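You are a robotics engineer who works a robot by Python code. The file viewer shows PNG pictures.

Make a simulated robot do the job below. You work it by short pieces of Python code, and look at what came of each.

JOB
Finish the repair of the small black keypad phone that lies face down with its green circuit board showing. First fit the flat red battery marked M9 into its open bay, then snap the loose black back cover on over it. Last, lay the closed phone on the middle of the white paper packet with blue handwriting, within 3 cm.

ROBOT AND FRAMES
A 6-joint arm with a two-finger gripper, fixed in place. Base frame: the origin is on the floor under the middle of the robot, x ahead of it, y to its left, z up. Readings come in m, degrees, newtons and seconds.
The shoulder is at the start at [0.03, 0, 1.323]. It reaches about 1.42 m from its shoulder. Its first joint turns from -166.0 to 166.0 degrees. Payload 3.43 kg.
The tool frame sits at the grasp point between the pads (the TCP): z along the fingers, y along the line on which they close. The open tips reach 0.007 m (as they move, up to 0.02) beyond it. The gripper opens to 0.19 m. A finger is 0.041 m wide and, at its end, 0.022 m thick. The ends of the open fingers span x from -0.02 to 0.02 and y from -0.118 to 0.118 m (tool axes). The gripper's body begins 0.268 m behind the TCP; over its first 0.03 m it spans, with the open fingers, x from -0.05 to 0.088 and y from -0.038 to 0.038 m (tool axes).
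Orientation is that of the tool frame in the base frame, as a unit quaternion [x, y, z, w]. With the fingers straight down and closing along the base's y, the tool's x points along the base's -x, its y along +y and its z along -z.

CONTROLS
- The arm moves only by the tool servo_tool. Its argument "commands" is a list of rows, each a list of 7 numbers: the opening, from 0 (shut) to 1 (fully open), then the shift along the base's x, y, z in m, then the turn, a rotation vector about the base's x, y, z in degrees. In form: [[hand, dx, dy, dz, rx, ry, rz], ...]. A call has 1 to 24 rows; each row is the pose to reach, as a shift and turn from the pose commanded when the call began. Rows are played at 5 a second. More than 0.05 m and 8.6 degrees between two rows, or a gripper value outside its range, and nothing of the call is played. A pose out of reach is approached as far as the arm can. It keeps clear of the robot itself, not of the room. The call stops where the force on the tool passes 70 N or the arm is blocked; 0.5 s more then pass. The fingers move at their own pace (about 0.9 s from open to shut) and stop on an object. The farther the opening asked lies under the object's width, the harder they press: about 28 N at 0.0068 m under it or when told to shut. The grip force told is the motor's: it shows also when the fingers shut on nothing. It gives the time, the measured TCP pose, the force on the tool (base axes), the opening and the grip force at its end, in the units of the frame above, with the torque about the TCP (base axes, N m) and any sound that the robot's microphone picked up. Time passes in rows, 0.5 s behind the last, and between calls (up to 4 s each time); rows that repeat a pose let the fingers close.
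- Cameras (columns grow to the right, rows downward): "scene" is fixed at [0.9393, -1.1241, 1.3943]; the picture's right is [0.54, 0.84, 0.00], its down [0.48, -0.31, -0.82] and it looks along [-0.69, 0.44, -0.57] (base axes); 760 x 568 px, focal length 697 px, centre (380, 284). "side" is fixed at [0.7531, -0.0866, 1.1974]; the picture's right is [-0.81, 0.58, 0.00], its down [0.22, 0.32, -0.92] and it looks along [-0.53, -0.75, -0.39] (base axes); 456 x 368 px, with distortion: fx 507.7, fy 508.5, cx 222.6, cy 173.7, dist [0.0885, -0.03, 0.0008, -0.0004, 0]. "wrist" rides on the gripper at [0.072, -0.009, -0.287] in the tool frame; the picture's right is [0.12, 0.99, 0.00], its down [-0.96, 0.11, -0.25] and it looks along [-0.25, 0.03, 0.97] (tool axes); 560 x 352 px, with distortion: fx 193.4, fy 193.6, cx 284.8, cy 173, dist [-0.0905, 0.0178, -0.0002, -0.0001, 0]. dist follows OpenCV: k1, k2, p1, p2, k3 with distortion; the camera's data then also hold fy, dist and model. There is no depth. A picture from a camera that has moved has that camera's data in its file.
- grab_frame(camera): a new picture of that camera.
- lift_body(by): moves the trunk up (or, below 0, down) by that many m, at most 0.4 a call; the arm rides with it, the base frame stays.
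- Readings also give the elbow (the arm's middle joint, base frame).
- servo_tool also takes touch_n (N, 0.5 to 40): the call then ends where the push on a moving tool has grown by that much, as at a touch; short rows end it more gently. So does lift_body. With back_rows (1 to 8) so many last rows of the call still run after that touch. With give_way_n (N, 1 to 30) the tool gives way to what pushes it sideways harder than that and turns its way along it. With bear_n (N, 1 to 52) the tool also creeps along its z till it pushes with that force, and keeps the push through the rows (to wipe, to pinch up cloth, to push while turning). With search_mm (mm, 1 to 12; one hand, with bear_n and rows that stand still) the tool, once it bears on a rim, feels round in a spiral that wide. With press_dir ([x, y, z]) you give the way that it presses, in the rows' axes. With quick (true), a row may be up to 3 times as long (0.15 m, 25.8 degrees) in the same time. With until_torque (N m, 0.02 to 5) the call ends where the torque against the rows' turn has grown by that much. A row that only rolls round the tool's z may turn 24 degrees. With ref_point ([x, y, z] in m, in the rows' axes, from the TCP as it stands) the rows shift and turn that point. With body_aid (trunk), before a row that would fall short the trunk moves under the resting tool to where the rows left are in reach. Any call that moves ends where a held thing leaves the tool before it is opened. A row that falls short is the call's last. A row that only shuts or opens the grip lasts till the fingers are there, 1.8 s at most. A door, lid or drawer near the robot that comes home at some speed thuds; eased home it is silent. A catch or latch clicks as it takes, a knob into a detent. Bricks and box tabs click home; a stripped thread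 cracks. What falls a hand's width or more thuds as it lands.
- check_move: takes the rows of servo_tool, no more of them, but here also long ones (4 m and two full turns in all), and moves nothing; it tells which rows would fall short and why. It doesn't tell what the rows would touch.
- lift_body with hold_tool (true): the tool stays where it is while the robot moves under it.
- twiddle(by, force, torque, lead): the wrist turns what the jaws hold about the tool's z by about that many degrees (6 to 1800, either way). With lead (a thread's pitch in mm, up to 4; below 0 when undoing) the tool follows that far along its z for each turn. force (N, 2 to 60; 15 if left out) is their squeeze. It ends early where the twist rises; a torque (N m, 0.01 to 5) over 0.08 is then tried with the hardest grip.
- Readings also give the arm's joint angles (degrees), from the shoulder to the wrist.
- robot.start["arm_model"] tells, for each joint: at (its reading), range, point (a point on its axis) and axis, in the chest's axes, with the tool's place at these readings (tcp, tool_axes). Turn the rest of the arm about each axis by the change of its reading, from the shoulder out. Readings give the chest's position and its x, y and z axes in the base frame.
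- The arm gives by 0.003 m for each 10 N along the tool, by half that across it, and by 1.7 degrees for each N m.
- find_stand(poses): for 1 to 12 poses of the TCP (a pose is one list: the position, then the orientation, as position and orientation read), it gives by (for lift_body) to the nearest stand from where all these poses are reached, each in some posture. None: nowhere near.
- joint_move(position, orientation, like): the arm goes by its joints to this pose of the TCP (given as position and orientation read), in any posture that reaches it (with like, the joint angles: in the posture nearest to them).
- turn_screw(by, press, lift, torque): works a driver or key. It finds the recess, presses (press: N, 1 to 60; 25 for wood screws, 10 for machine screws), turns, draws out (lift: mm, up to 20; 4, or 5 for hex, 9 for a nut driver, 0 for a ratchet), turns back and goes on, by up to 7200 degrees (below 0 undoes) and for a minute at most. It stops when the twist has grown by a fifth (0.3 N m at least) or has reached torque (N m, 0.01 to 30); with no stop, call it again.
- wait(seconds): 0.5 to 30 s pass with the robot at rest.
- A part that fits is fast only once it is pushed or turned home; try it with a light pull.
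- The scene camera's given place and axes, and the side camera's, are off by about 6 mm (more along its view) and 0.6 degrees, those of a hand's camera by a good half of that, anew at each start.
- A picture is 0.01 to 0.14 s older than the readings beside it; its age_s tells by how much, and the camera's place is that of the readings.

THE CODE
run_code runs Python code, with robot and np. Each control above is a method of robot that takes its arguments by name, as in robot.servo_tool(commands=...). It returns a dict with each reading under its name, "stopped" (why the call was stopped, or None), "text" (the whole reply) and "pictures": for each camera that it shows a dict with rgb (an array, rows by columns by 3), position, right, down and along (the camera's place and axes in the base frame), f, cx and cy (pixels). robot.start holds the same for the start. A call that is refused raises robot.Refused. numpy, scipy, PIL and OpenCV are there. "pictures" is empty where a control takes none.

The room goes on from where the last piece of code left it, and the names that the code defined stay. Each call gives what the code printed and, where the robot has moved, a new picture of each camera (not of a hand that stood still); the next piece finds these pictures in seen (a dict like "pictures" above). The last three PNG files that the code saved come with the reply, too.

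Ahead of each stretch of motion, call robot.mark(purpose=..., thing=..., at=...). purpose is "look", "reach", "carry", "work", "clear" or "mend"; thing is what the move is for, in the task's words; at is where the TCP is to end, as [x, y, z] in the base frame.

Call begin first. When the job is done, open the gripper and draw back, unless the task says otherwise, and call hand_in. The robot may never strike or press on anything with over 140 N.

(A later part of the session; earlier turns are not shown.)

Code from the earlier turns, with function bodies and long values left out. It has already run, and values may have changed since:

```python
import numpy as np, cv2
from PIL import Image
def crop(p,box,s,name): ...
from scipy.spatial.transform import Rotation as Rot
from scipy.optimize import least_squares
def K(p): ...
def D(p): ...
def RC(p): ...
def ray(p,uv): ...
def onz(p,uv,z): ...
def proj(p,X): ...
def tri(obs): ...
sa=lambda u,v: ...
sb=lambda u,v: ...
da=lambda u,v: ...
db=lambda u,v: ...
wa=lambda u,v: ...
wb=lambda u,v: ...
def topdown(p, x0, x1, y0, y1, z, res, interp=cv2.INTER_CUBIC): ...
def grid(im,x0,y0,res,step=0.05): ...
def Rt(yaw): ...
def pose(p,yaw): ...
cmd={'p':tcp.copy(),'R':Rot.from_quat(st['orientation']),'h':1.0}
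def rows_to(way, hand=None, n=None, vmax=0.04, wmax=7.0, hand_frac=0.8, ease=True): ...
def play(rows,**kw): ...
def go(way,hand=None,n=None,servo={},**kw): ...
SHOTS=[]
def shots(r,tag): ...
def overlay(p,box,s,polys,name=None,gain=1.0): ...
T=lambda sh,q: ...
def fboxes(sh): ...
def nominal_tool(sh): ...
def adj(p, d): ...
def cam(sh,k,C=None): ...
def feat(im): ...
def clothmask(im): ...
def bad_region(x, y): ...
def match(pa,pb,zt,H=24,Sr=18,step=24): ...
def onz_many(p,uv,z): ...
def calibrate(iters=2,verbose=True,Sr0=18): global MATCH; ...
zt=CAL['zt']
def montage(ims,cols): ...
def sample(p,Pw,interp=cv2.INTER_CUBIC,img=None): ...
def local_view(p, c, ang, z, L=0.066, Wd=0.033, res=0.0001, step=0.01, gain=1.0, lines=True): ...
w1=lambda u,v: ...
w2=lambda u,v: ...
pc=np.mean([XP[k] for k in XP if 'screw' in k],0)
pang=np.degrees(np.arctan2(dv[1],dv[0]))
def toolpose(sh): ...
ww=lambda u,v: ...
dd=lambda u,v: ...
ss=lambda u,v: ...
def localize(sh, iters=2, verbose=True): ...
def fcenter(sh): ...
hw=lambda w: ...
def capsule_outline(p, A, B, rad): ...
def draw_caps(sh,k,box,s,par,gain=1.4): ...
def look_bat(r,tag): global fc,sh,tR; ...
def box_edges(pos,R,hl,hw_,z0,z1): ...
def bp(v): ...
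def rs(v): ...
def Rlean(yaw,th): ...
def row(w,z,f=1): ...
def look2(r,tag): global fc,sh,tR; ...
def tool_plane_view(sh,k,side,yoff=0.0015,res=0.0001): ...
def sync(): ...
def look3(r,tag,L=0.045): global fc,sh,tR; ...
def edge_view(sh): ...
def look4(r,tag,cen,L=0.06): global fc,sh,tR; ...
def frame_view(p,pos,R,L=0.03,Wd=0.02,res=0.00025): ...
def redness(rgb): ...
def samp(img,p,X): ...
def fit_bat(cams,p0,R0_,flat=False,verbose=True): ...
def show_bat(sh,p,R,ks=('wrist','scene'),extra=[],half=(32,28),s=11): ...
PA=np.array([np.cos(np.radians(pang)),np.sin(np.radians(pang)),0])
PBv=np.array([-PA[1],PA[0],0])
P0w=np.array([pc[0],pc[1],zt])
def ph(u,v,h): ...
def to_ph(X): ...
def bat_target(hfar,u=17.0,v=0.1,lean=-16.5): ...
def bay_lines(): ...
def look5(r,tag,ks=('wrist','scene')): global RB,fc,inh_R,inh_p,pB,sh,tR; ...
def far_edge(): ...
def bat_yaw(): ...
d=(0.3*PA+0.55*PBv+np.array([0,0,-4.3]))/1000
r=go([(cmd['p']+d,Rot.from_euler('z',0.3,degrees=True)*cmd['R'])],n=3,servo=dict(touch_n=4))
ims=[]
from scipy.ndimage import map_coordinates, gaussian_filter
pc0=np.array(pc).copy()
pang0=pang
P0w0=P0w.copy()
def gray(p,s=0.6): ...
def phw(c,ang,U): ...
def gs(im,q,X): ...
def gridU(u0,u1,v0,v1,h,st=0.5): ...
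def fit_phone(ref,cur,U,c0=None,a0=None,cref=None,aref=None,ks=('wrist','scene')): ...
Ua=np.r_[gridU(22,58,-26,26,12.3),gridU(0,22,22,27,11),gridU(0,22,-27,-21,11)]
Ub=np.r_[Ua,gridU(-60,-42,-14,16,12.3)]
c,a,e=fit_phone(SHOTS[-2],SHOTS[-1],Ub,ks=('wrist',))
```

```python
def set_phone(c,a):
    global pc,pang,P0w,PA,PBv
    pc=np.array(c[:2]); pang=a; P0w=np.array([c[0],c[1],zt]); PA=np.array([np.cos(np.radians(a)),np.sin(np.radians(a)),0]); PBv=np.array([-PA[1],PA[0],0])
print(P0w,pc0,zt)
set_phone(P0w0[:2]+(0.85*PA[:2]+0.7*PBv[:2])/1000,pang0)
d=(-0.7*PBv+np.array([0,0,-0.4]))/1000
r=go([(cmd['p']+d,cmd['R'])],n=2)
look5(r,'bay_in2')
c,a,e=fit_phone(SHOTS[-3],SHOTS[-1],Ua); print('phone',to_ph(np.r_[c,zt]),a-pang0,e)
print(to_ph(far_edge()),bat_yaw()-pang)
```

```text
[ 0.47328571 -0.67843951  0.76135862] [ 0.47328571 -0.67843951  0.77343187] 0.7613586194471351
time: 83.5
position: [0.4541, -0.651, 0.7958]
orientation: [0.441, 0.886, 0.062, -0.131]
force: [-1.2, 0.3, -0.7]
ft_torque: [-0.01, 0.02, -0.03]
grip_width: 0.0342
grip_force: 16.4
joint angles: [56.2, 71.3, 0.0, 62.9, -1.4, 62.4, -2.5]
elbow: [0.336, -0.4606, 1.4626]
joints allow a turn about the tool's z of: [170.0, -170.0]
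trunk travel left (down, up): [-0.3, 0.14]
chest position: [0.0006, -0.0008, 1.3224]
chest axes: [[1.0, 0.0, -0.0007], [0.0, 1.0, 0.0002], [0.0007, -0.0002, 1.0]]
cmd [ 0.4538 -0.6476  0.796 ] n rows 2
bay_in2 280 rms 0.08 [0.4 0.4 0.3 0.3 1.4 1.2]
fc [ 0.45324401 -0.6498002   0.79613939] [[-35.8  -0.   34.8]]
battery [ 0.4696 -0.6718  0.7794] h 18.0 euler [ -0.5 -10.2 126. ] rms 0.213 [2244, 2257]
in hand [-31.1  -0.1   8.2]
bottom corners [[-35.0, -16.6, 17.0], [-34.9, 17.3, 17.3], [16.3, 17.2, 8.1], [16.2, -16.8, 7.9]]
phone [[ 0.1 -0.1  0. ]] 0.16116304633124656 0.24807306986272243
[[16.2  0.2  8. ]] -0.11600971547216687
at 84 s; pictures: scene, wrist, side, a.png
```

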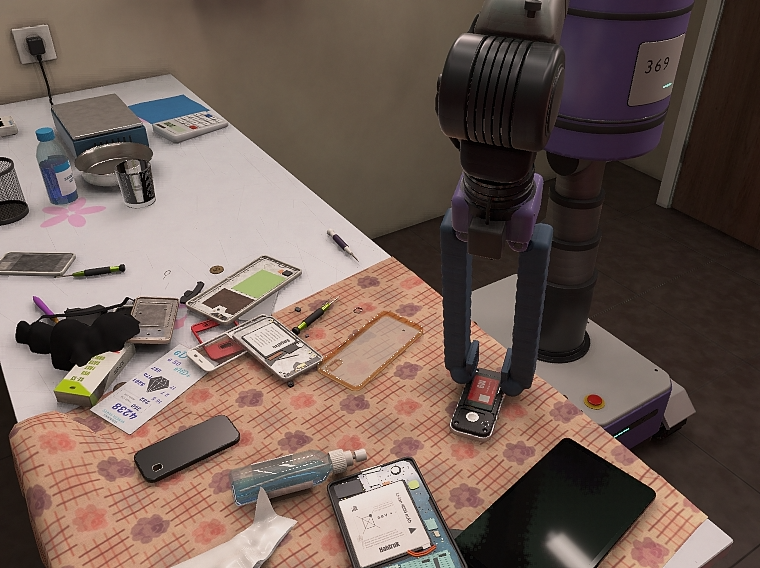

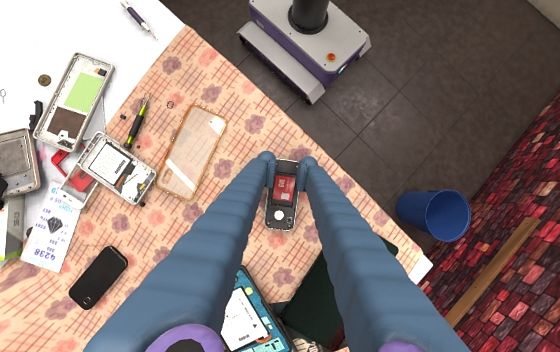

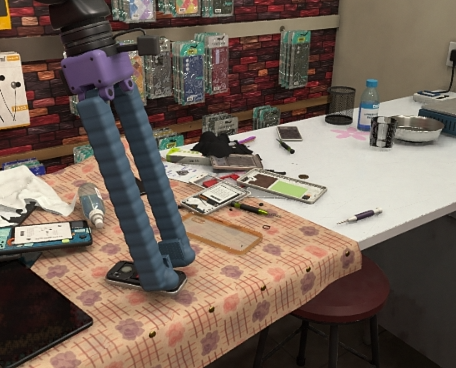

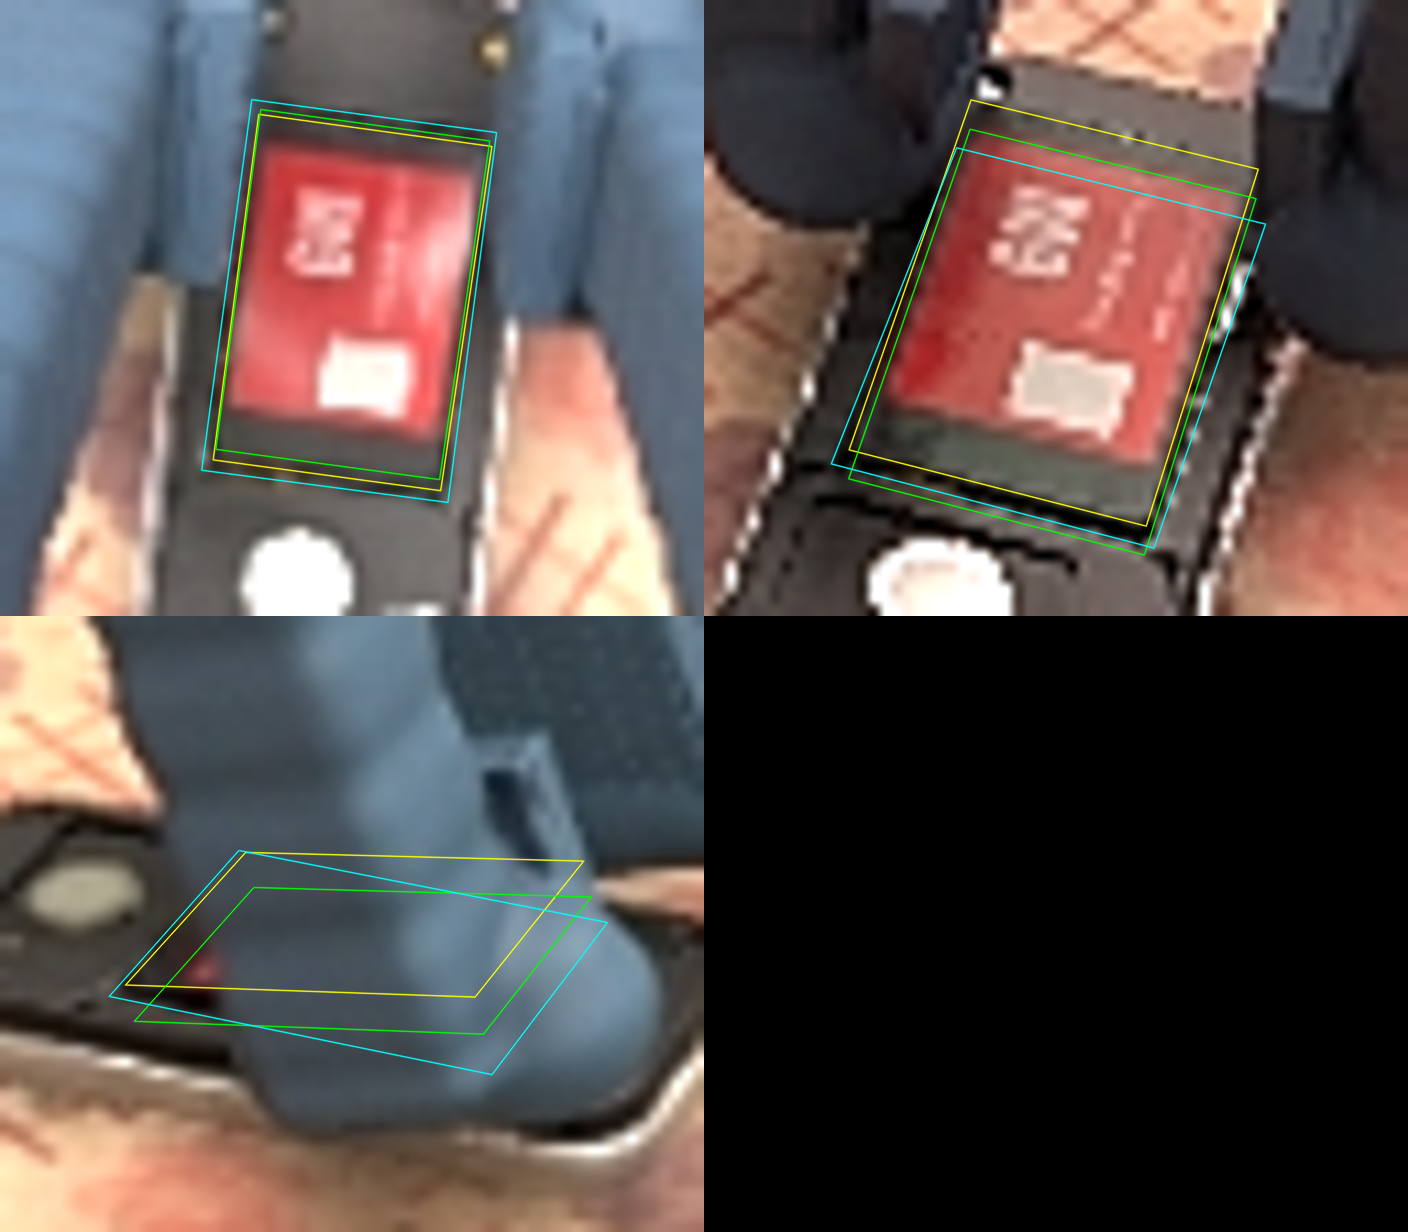

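```python
robot.mark(purpose="clear",thing="red battery M9",at=[float(x) for x in cmd['p']+[0,0,0.012]])
h=hw(0.042)
rows=[[hw(0.0355),0,0,0,0,0,0],[h,0,0,0,0,0,0],[h,0,0,0.001,0,0,0],[h,0,0,0.006,0,0,0],[h,0,0,0.012,0,0,0]]
r=play(rows)
shots(r,'bay_rel'); sh=SHOTS[-1]; localize(sh); fc,tR=fcenter(sh); print(to_ph(fc))
c,a,e=fit_phone(SHOTS[-4],SHOTS[-1],Ua); print('phone',to_ph(np.r_[c,zt]),a-pang0,e)
pB,RB=fit_bat([cam(sh,k) for k in ('wrist','scene')],ph(-9.5,0,13),Rot.from_euler('z',pang+180,degrees=True)*Rot.from_euler('y',-2,degrees=True))
top,bot=box_edges(pB,RB,0.026,0.017,-0.0055,0); print('bottom corners',to_ph(bot).tolist())
Image.fromarray(montage(show_bat(sh,pB,RB,('wrist','scene','side'),bay_lines()),2)).save('a.png')
```

```text
time: 85.1
position: [0.4548, -0.6513, 0.8077]
orientation: [0.441, 0.886, 0.061, -0.131]
force: [-0.2, 0.5, 0.3]
ft_torque: [-0.03, -0.04, -0.04]
grip_width: 0.0414
grip_force: 0.0
joint angles: [56.2, 70.4, 0.0, 63.2, -1.4, 62.9, -2.5]
elbow: [0.3381, -0.4583, 1.471]
joints allow a turn about the tool's z of: [170.0, -170.0]
trunk travel left (down, up): [-0.3, 0.14]
chest position: [0.0006, -0.0007, 1.3224]
chest axes: [[1.0, 0.0, -0.0006], [0.0, 1.0, 0.0], [0.0006, 0.0, 1.0]]
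cmd [ 0.4538 -0.6476  0.808 ] n rows 5
bay_rel 272 rms 0.069 [-0.7  0.3  1.6 -0.6  2.3 -0.7]
[[-35.3  -0.2  46.4]]
phone [[ 0.3 -0.1  0. ]] 0.10680316570174142 0.25099120687121257
battery [ 0.4691 -0.6716  0.7766] h 15.2 euler [  0.5  -6.  126.2] rms 0.144 [2257, 2257]
bottom corners [[-35.2, -17.2, 12.6], [-35.3, 16.8, 12.3], [16.4, 16.9, 6.9], [16.5, -17.1, 7.2]]
at 85 s; pictures: scene, wrist, side, a.png
```

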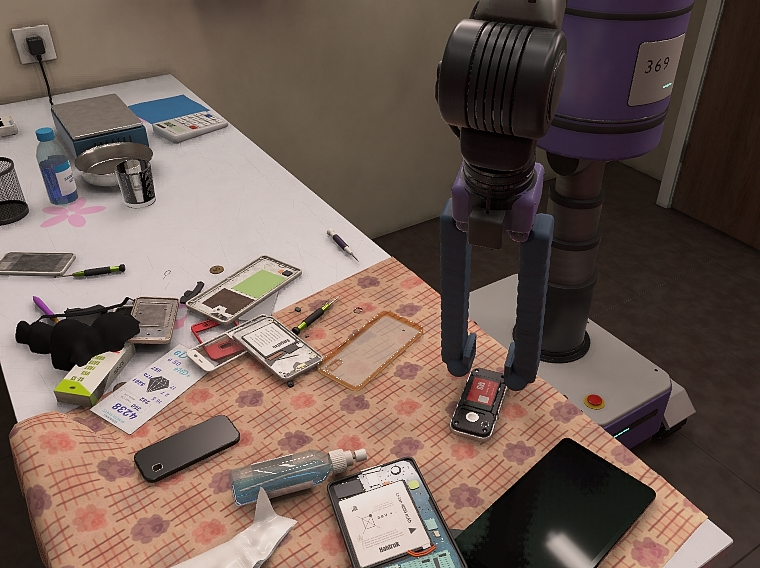

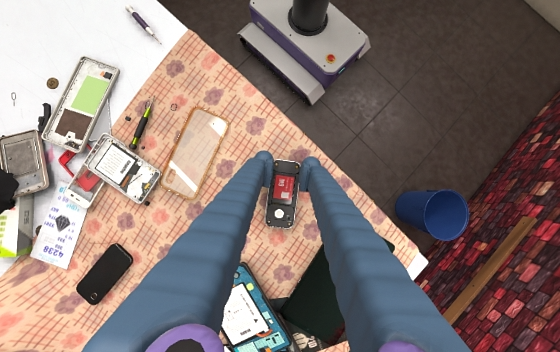

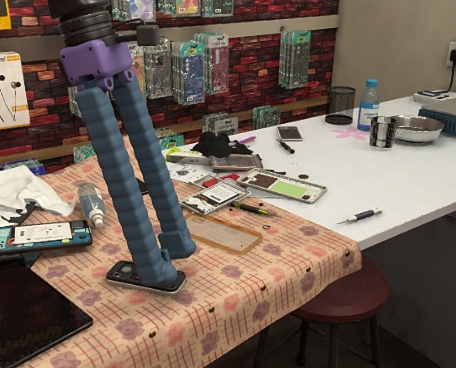

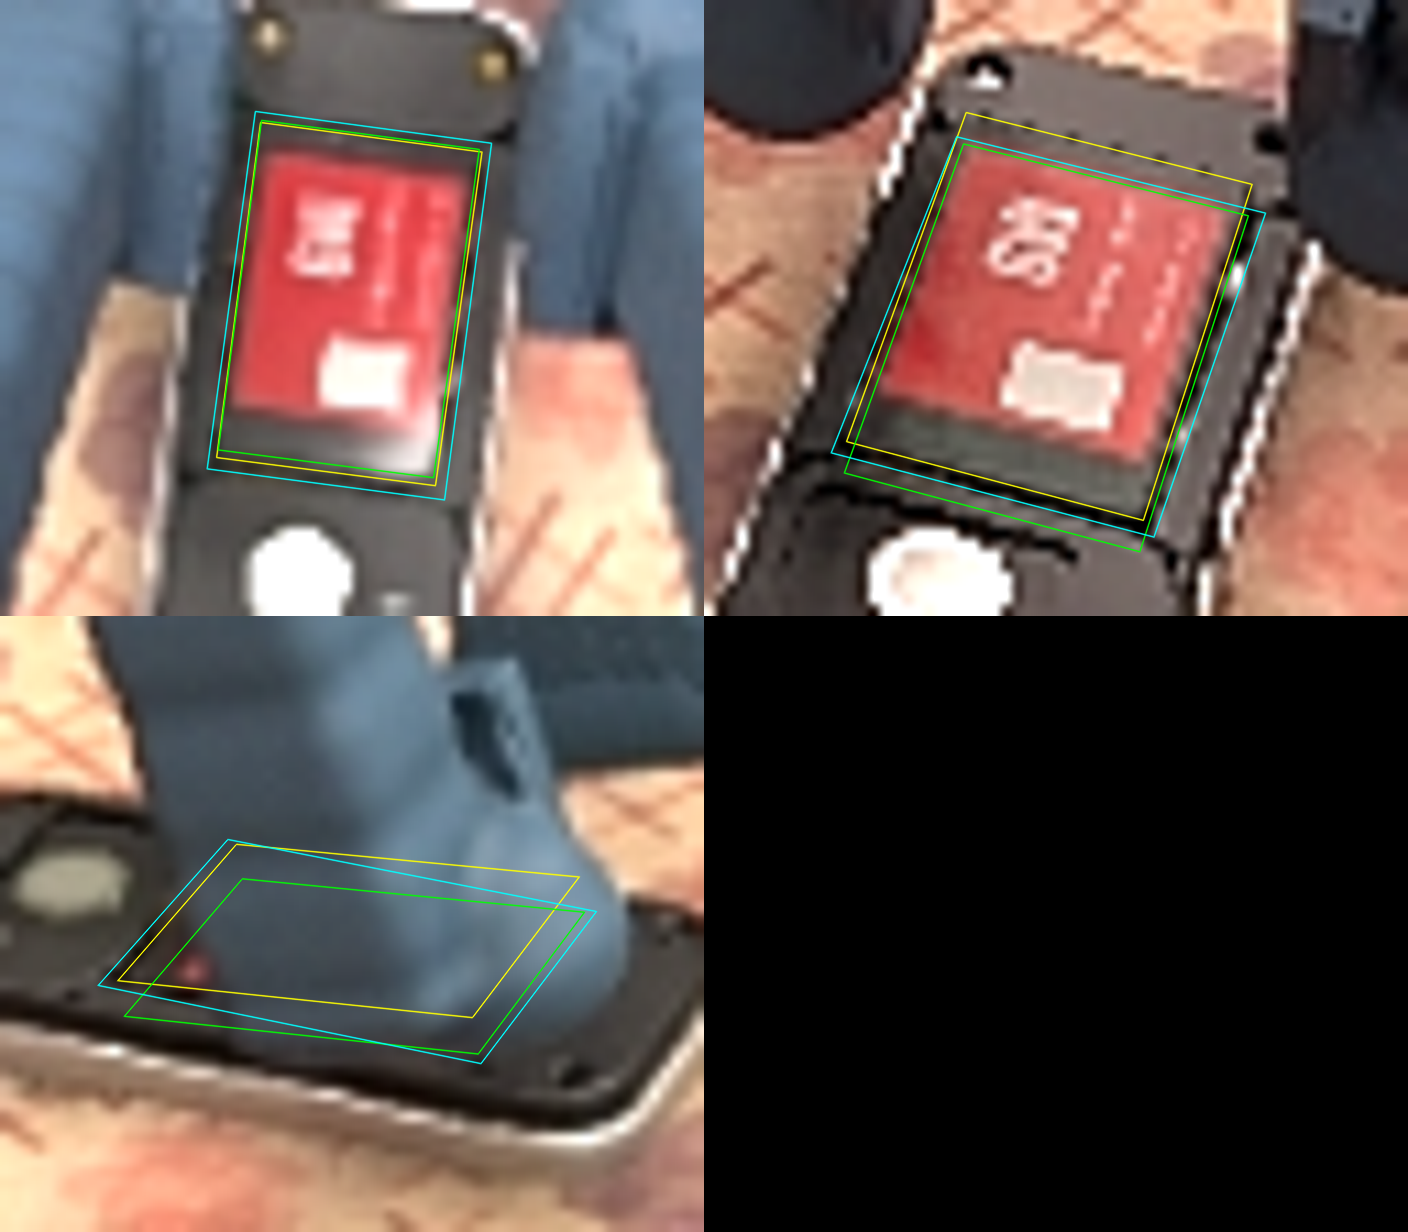

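```python
off=cmd['p']-fc
A_=ph(-48,0,45)+off; B_=ph(-54.5,0,36.2)+off
robot.mark(purpose="reach",thing="red battery M9",at=[float(x) for x in B_])
r=go([(A_,cmd['R']),(B_,cmd['R'])],hand=0.0,n=6,hand_frac=0.6)
def look6(r,tag,bat=True):
    global sh,fc,tR,pB,RB
    shots(r,tag); sh=SHOTS[-1]; localize(sh); fc,tR=fcenter(sh); print('fc',fc,to_ph(fc))
    if bat:
        pB,RB=fit_bat([cam(sh,k) for k in ('wrist','scene')],pB,RB)
        top,bot=box_edges(pB,RB,0.026,0.017,-0.0055,0); print('bottom corners',to_ph(bot).tolist())
    Image.fromarray(montage(show_bat(sh,pB,RB,('wrist','scene','side'),bay_lines(),half=(40,34),s=9),2)).save('a.png')
REFP=[s_ for s_ in SHOTS if s_['tag']=='bay_near'][0]
look6(r,'nudge0',bat=False)
```

```text
time: 86.8
position: [0.4427, -0.6343, 0.7979]
orientation: [0.44, 0.886, 0.061, -0.128]
force: [0.3, -1.2, 0.6]
ft_torque: [-0.02, 0.02, 0.03]
grip_width: 0.0
grip_force: 24.7
joint angles: [56.3, 69.1, 0.0, 68.3, -1.4, 58.9, -2.5]
elbow: [0.3313, -0.4592, 1.4831]
joints allow a turn about the tool's z of: [170.0, -170.0]
trunk travel left (down, up): [-0.3, 0.14]
chest position: [0.0006, -0.0008, 1.3224]
chest axes: [[1.0, 0.0, -0.0007], [0.0, 1.0, 0.0002], [0.0007, -0.0002, 1.0]]
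cmd [ 0.4426 -0.632   0.7978] n rows 6
nudge0 267 rms 0.066 [0.4 1.4 1.5 0.9 0.6 0.2]
fc [ 0.44178179 -0.63474486  0.79756981] [[-54.7  -0.4  36.2]]
at 87 s; pictures: scene, wrist, side, a.png
```

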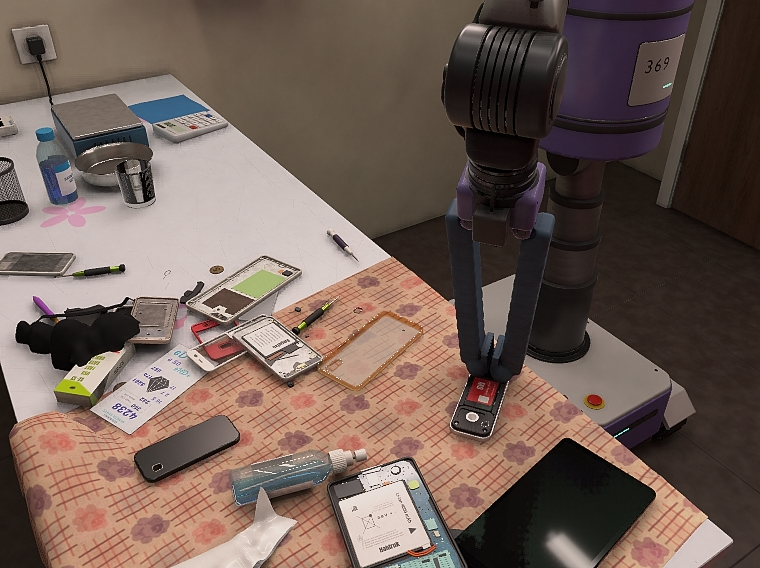

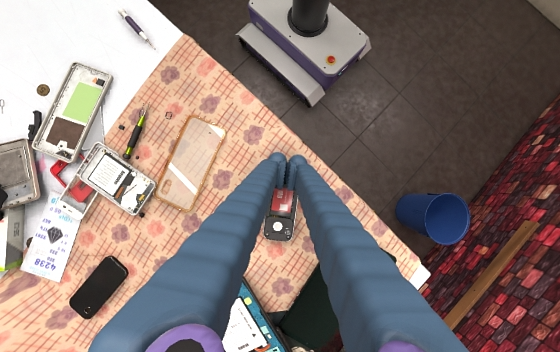

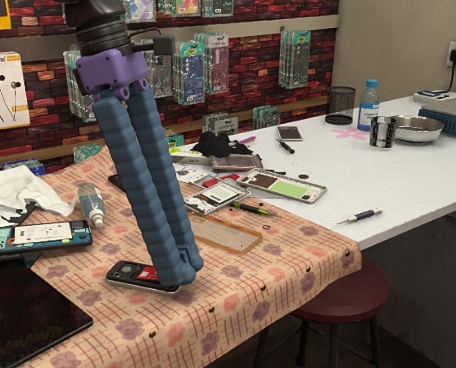

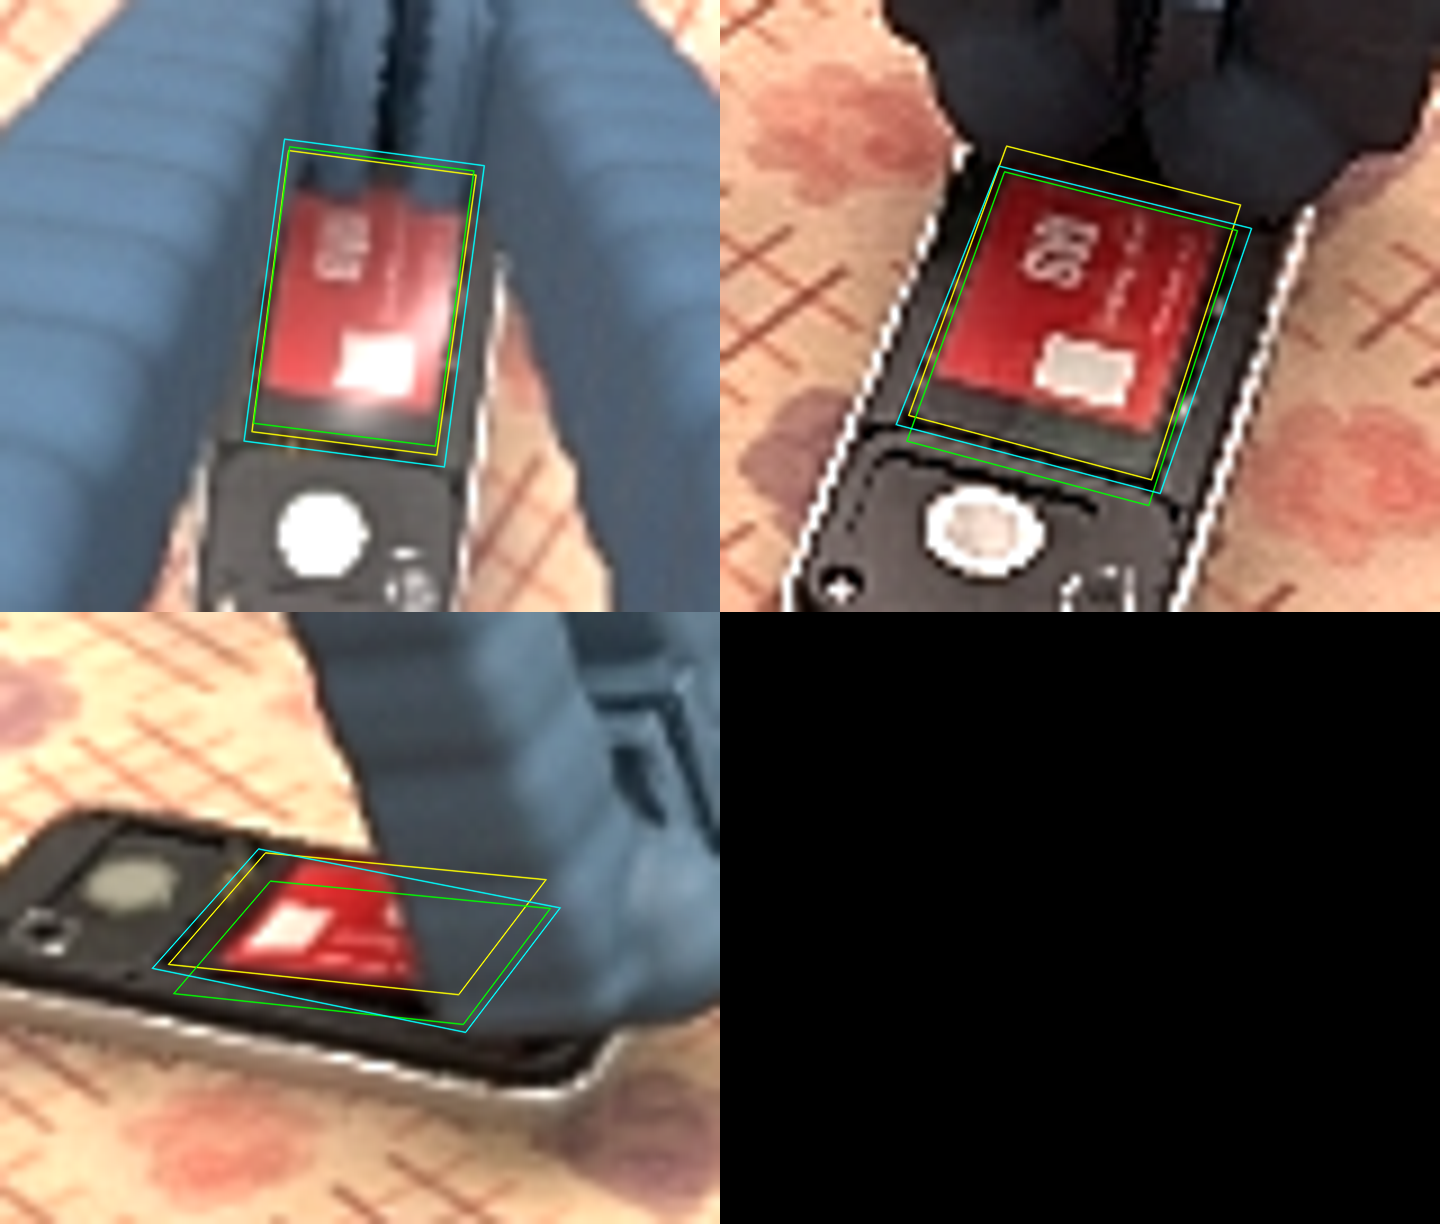

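```python
d=(7.5*PA+0.2*PBv+np.array([0,0,-0.6]))/1000
robot.mark(purpose="work",thing="red battery M9",at=[float(x) for x in cmd['p']+d])
r=go([(cmd['p']+d,cmd['R'])],n=5,ease=False,servo=dict(touch_n=5))
look6(r,'nudge1')
c,a,e=fit_phone(REFP,SHOTS[-1],Ua); print('phone',to_ph(np.r_[c,zt]),a-pang0,e)
```

```text
time: 88.2
position: [0.4482, -0.641, 0.7965]
orientation: [0.441, 0.886, 0.061, -0.129]
force: [0.1, -0.3, 0.4]
ft_torque: [-0.01, 0.01, 0.0]
grip_width: 0.0
grip_force: 24.2
joint angles: [56.2, 69.9, 0.0, 66.3, -1.4, 60.1, -2.5]
elbow: [0.3364, -0.4566, 1.4771]
joints allow a turn about the tool's z of: [170.0, -170.0]
trunk travel left (down, up): [-0.3, 0.14]
chest position: [0.0007, -0.0007, 1.3224]
chest axes: [[1.0, 0.0, -0.0007], [0.0, 1.0, 0.0001], [0.0007, -0.0001, 1.0]]
cmd [ 0.4472 -0.6379  0.7972] n rows 5
nudge1 269 rms 0.067 [ 0.6  0.3  0.1 -0.1  3.9  0.4]
fc [ 0.44673935 -0.64050927  0.79715118] [[-47.1   0.2  35.8]]
battery [ 0.4695 -0.6722  0.7743] h 12.9 euler [  0.7  -2.6 126.8] rms 0.147 [1632, 2257]
bottom corners [[-34.1, -17.4, 8.8], [-34.5, 16.6, 8.4], [17.4, 17.2, 6.1], [17.8, -16.8, 6.5]]
phone [[ 1.2 -0.1  0. ]] 0.2799720564541275 0.4177838490502469
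at 88 s; pictures: scene, wrist, side, a.png
```

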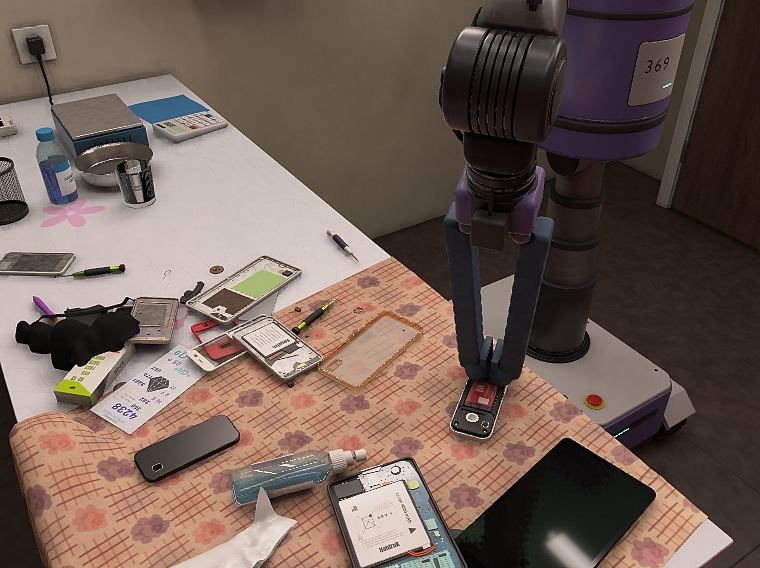

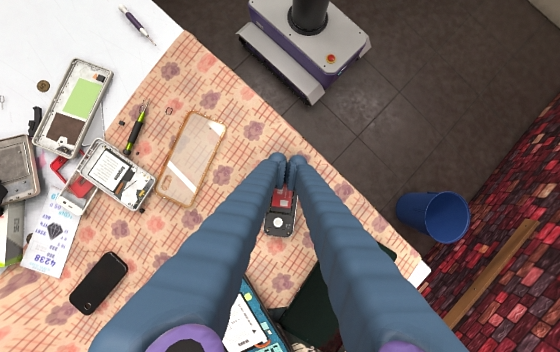

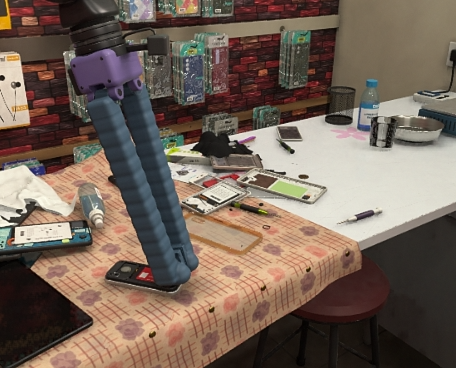

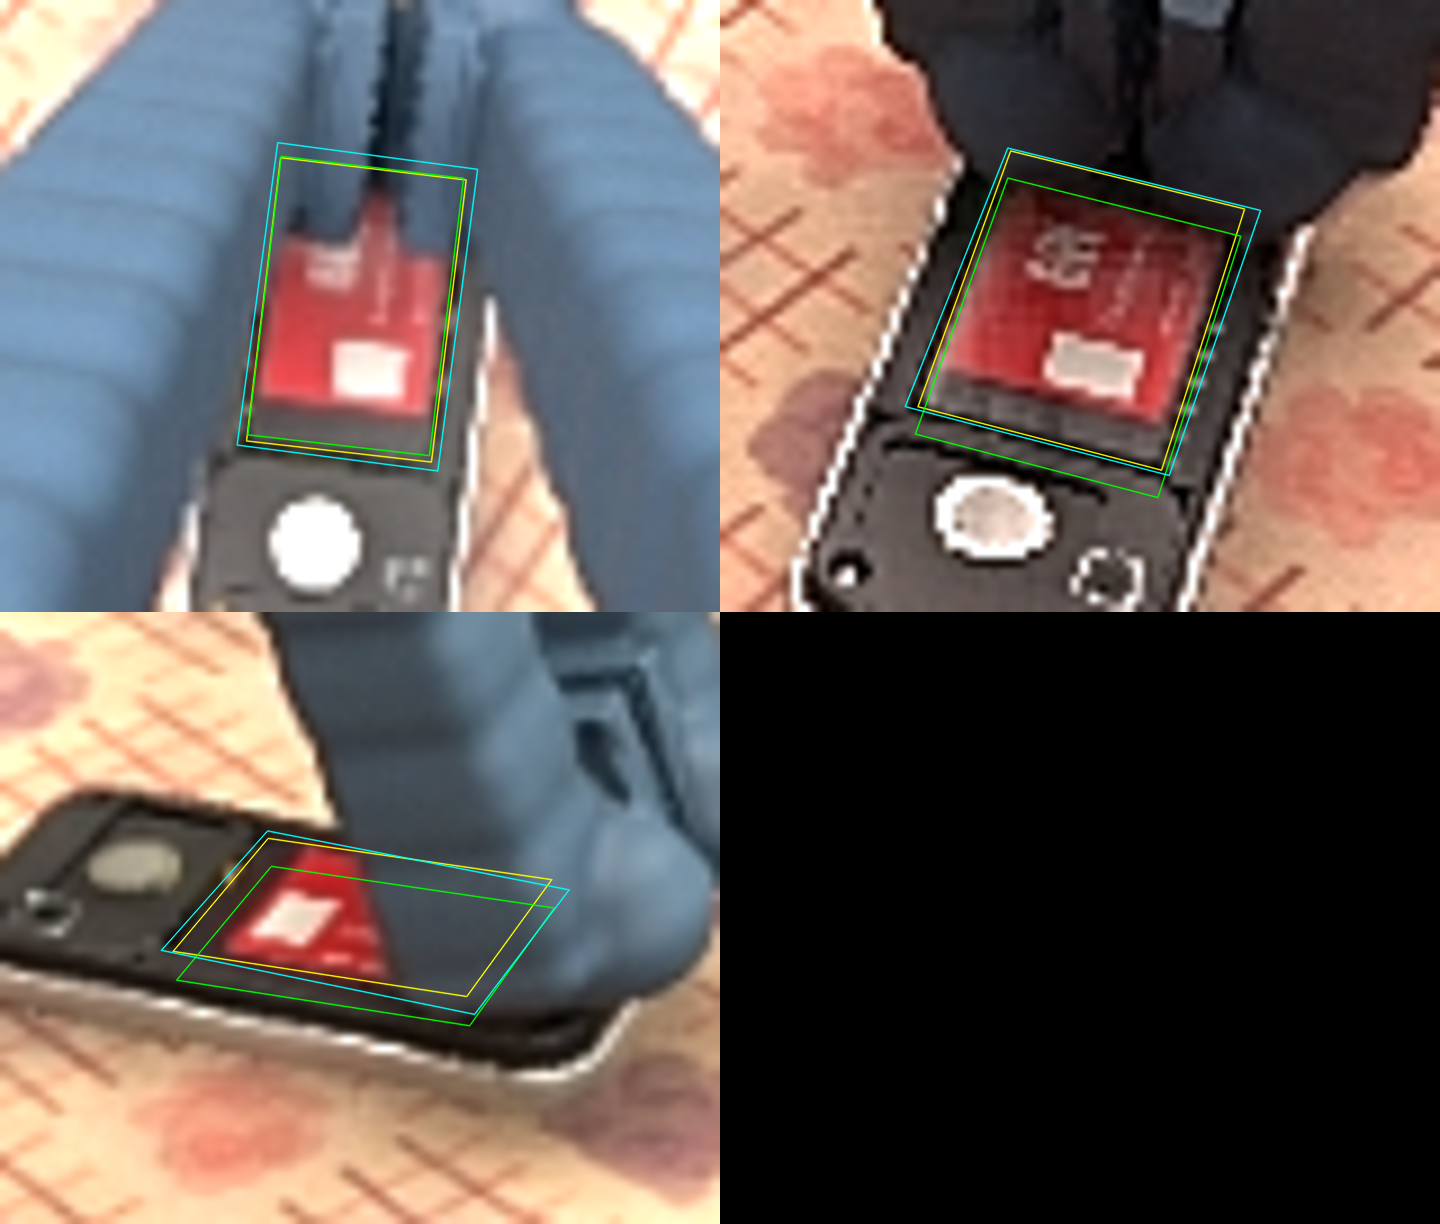

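```python
set_phone(c,pang0+0.15)
off=cmd['p']-fc
A_=ph(-36,0,39)+off; B_=ph(-23,0,38)+off; C_=ph(-22,0,29)+off
robot.mark(purpose="work",thing="red battery M9",at=[float(x) for x in ph(-22,0,34)+off])
r=go([(A_,cmd['R']),(B_,cmd['R'])],n=4)
r=go([(C_,cmd['R'])],n=9,ease=False,servo=dict(touch_n=14))
look6(r,'press_bat')
c,a,e=fit_phone(REFP,SHOTS[-1],Ua,ks=('scene',)); print('phone',to_ph(np.r_[c,zt]),a-pang0,e)
```

```text
time: 89.5
position: [0.4616, -0.6621, 0.8008]
orientation: [0.441, 0.886, 0.061, -0.129]
force: [0.2, -0.1, 0.5]
ft_torque: [0.0, -0.01, 0.03]
grip_width: 0.0
grip_force: 24.2
joint angles: [56.3, 72.1, 0.0, 60.0, -1.4, 64.2, -2.6]
elbow: [0.3385, -0.464, 1.4536]
joints allow a turn about the tool's z of: [170.0, -170.0]
trunk travel left (down, up): [-0.3, 0.14]
chest position: [0.0007, -0.0007, 1.3224]
chest axes: [[1.0, 0.0, -0.0008], [0.0, 1.0, 0.0], [0.0008, 0.0, 1.0]]
cmd [ 0.4619 -0.6585  0.7994] n rows 4
time: 91.6
position: [0.463, -0.6612, 0.7963]
orientation: [0.441, 0.886, 0.061, -0.128]
force: [-2.1, 1.7, 12.2]
ft_torque: [-0.03, -0.02, -0.01]
grip_width: 0.0
grip_force: 22.3
joint angles: [56.2, 72.7, 0.0, 59.4, -1.3, 64.1, -2.6]
elbow: [0.3398, -0.4647, 1.4494]
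joints allow a turn about the tool's z of: [170.0, -170.0]
trunk travel left (down, up): [-0.3, 0.14]
chest position: [0.0007, -0.0001, 1.322]
chest axes: [[1.0, 0.0, -0.0003], [0.0, 1.0, -0.0004], [0.0003, 0.0004, 1.0]]
cmd [ 0.4625 -0.6594  0.7904] n rows 9
press_bat 320 rms 0.097 [0.8 0.5 0.1 0.3 3.4 1.5]
fc [ 0.46090895 -0.66213676  0.79502185] [[-22.5  -1.   33.7]]
battery [ 0.4716 -0.6743  0.7763] h 14.9 euler [-1.000e-01  9.000e-01  1.257e+02] rms 0.256 [523, 2106]
bottom corners [[-32.5, -16.2, 9.0], [-32.1, 17.7, 9.0], [19.9, 17.2, 9.8], [19.5, -16.8, 9.8]]
phone [[0.5 0.1 0. ]] 0.13435730608607344 0.7075561586719219
at 92 s; pictures: scene, wrist, side, a.png
```

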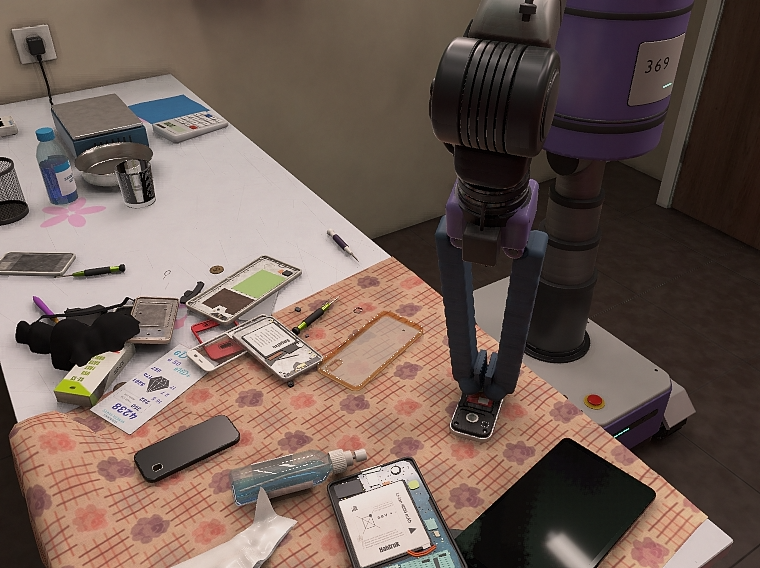

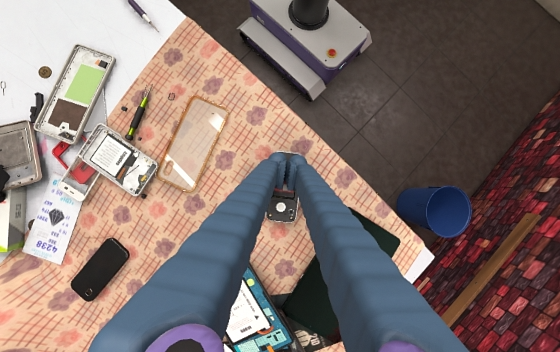

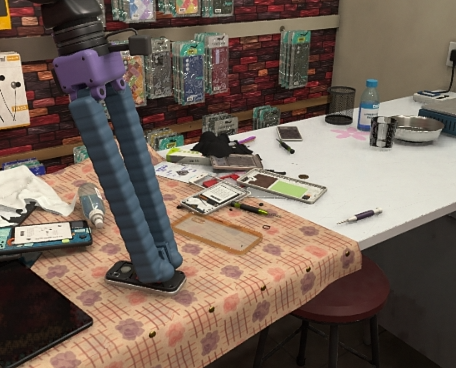

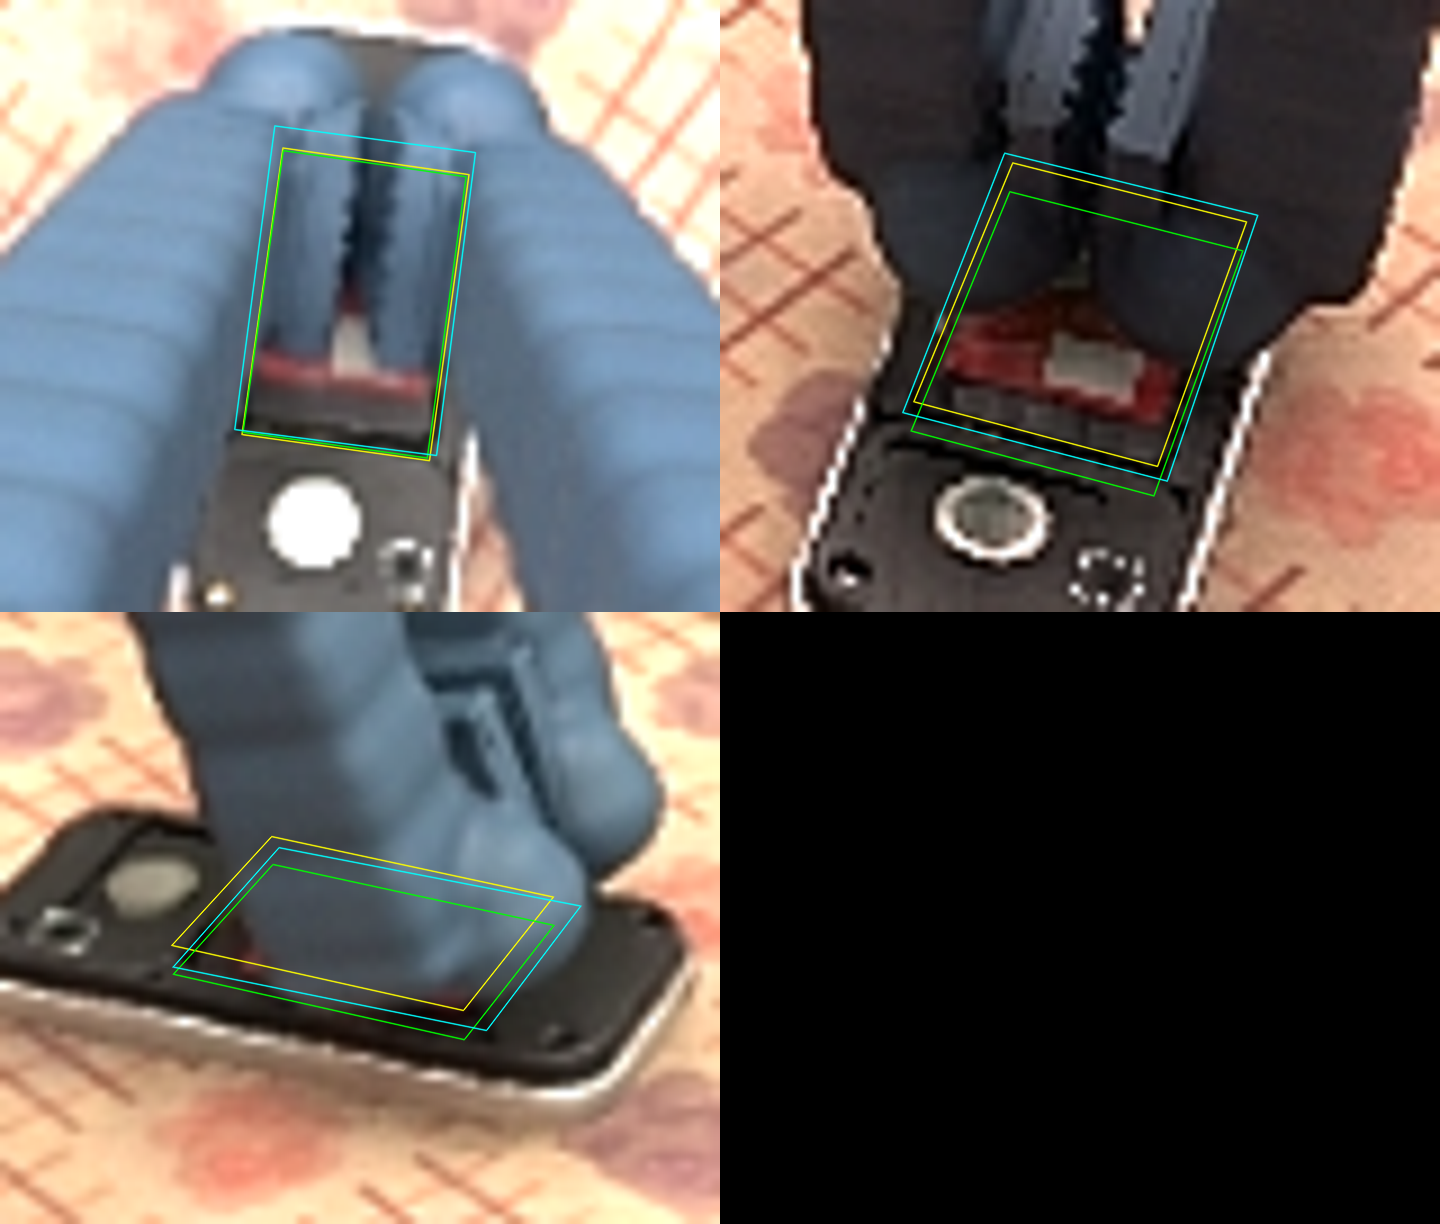

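```python
cc=np.array([0.340,-1.012]); cang=-88.0
ims=[]
T={s_['tag']:s_ for s_ in SHOTS}
for tag,k in (('bay_rel','scene'),('bay_rel','wrist'),('hover_bat','wrist'),('lean_hover','wrist'),('bay_hover','wrist'),('start','side')):
    q=cam(T[tag],k); print(tag,k,np.round(q['position'],3),proj(q,[*cc,zt]))
    ims.append(local_view(q,cc,cang,zt+0.006,L=0.07,Wd=0.04,res=0.0002,gain=1.3))
Image.fromarray(montage(ims,2)).save('a.png')
q=cam(T['bay_rel'],'scene'); crop(q,(120,400,255,495),10,'b.png')
```

```text
bay_rel scene [ 0.935 -1.125  1.39 ] [[187.37289835 448.46847479]]
bay_rel wrist [ 0.455 -0.666  1.102] [[105.90806591 272.19785634]]
hover_bat wrist [ 0.341 -0.846  1.094] [[274.85753574 214.15804336]]
lean_hover wrist [ 0.339 -0.787  1.052] [[278.56804936 201.29611134]]
bay_hover wrist [ 0.451 -0.668  1.102] [[108.45067012 272.9616798 ]]
start side [ 0.753 -0.089  1.201] [[131.05526367 185.7687777 ]]
at 92 s; pictures: a.png, b.png
```

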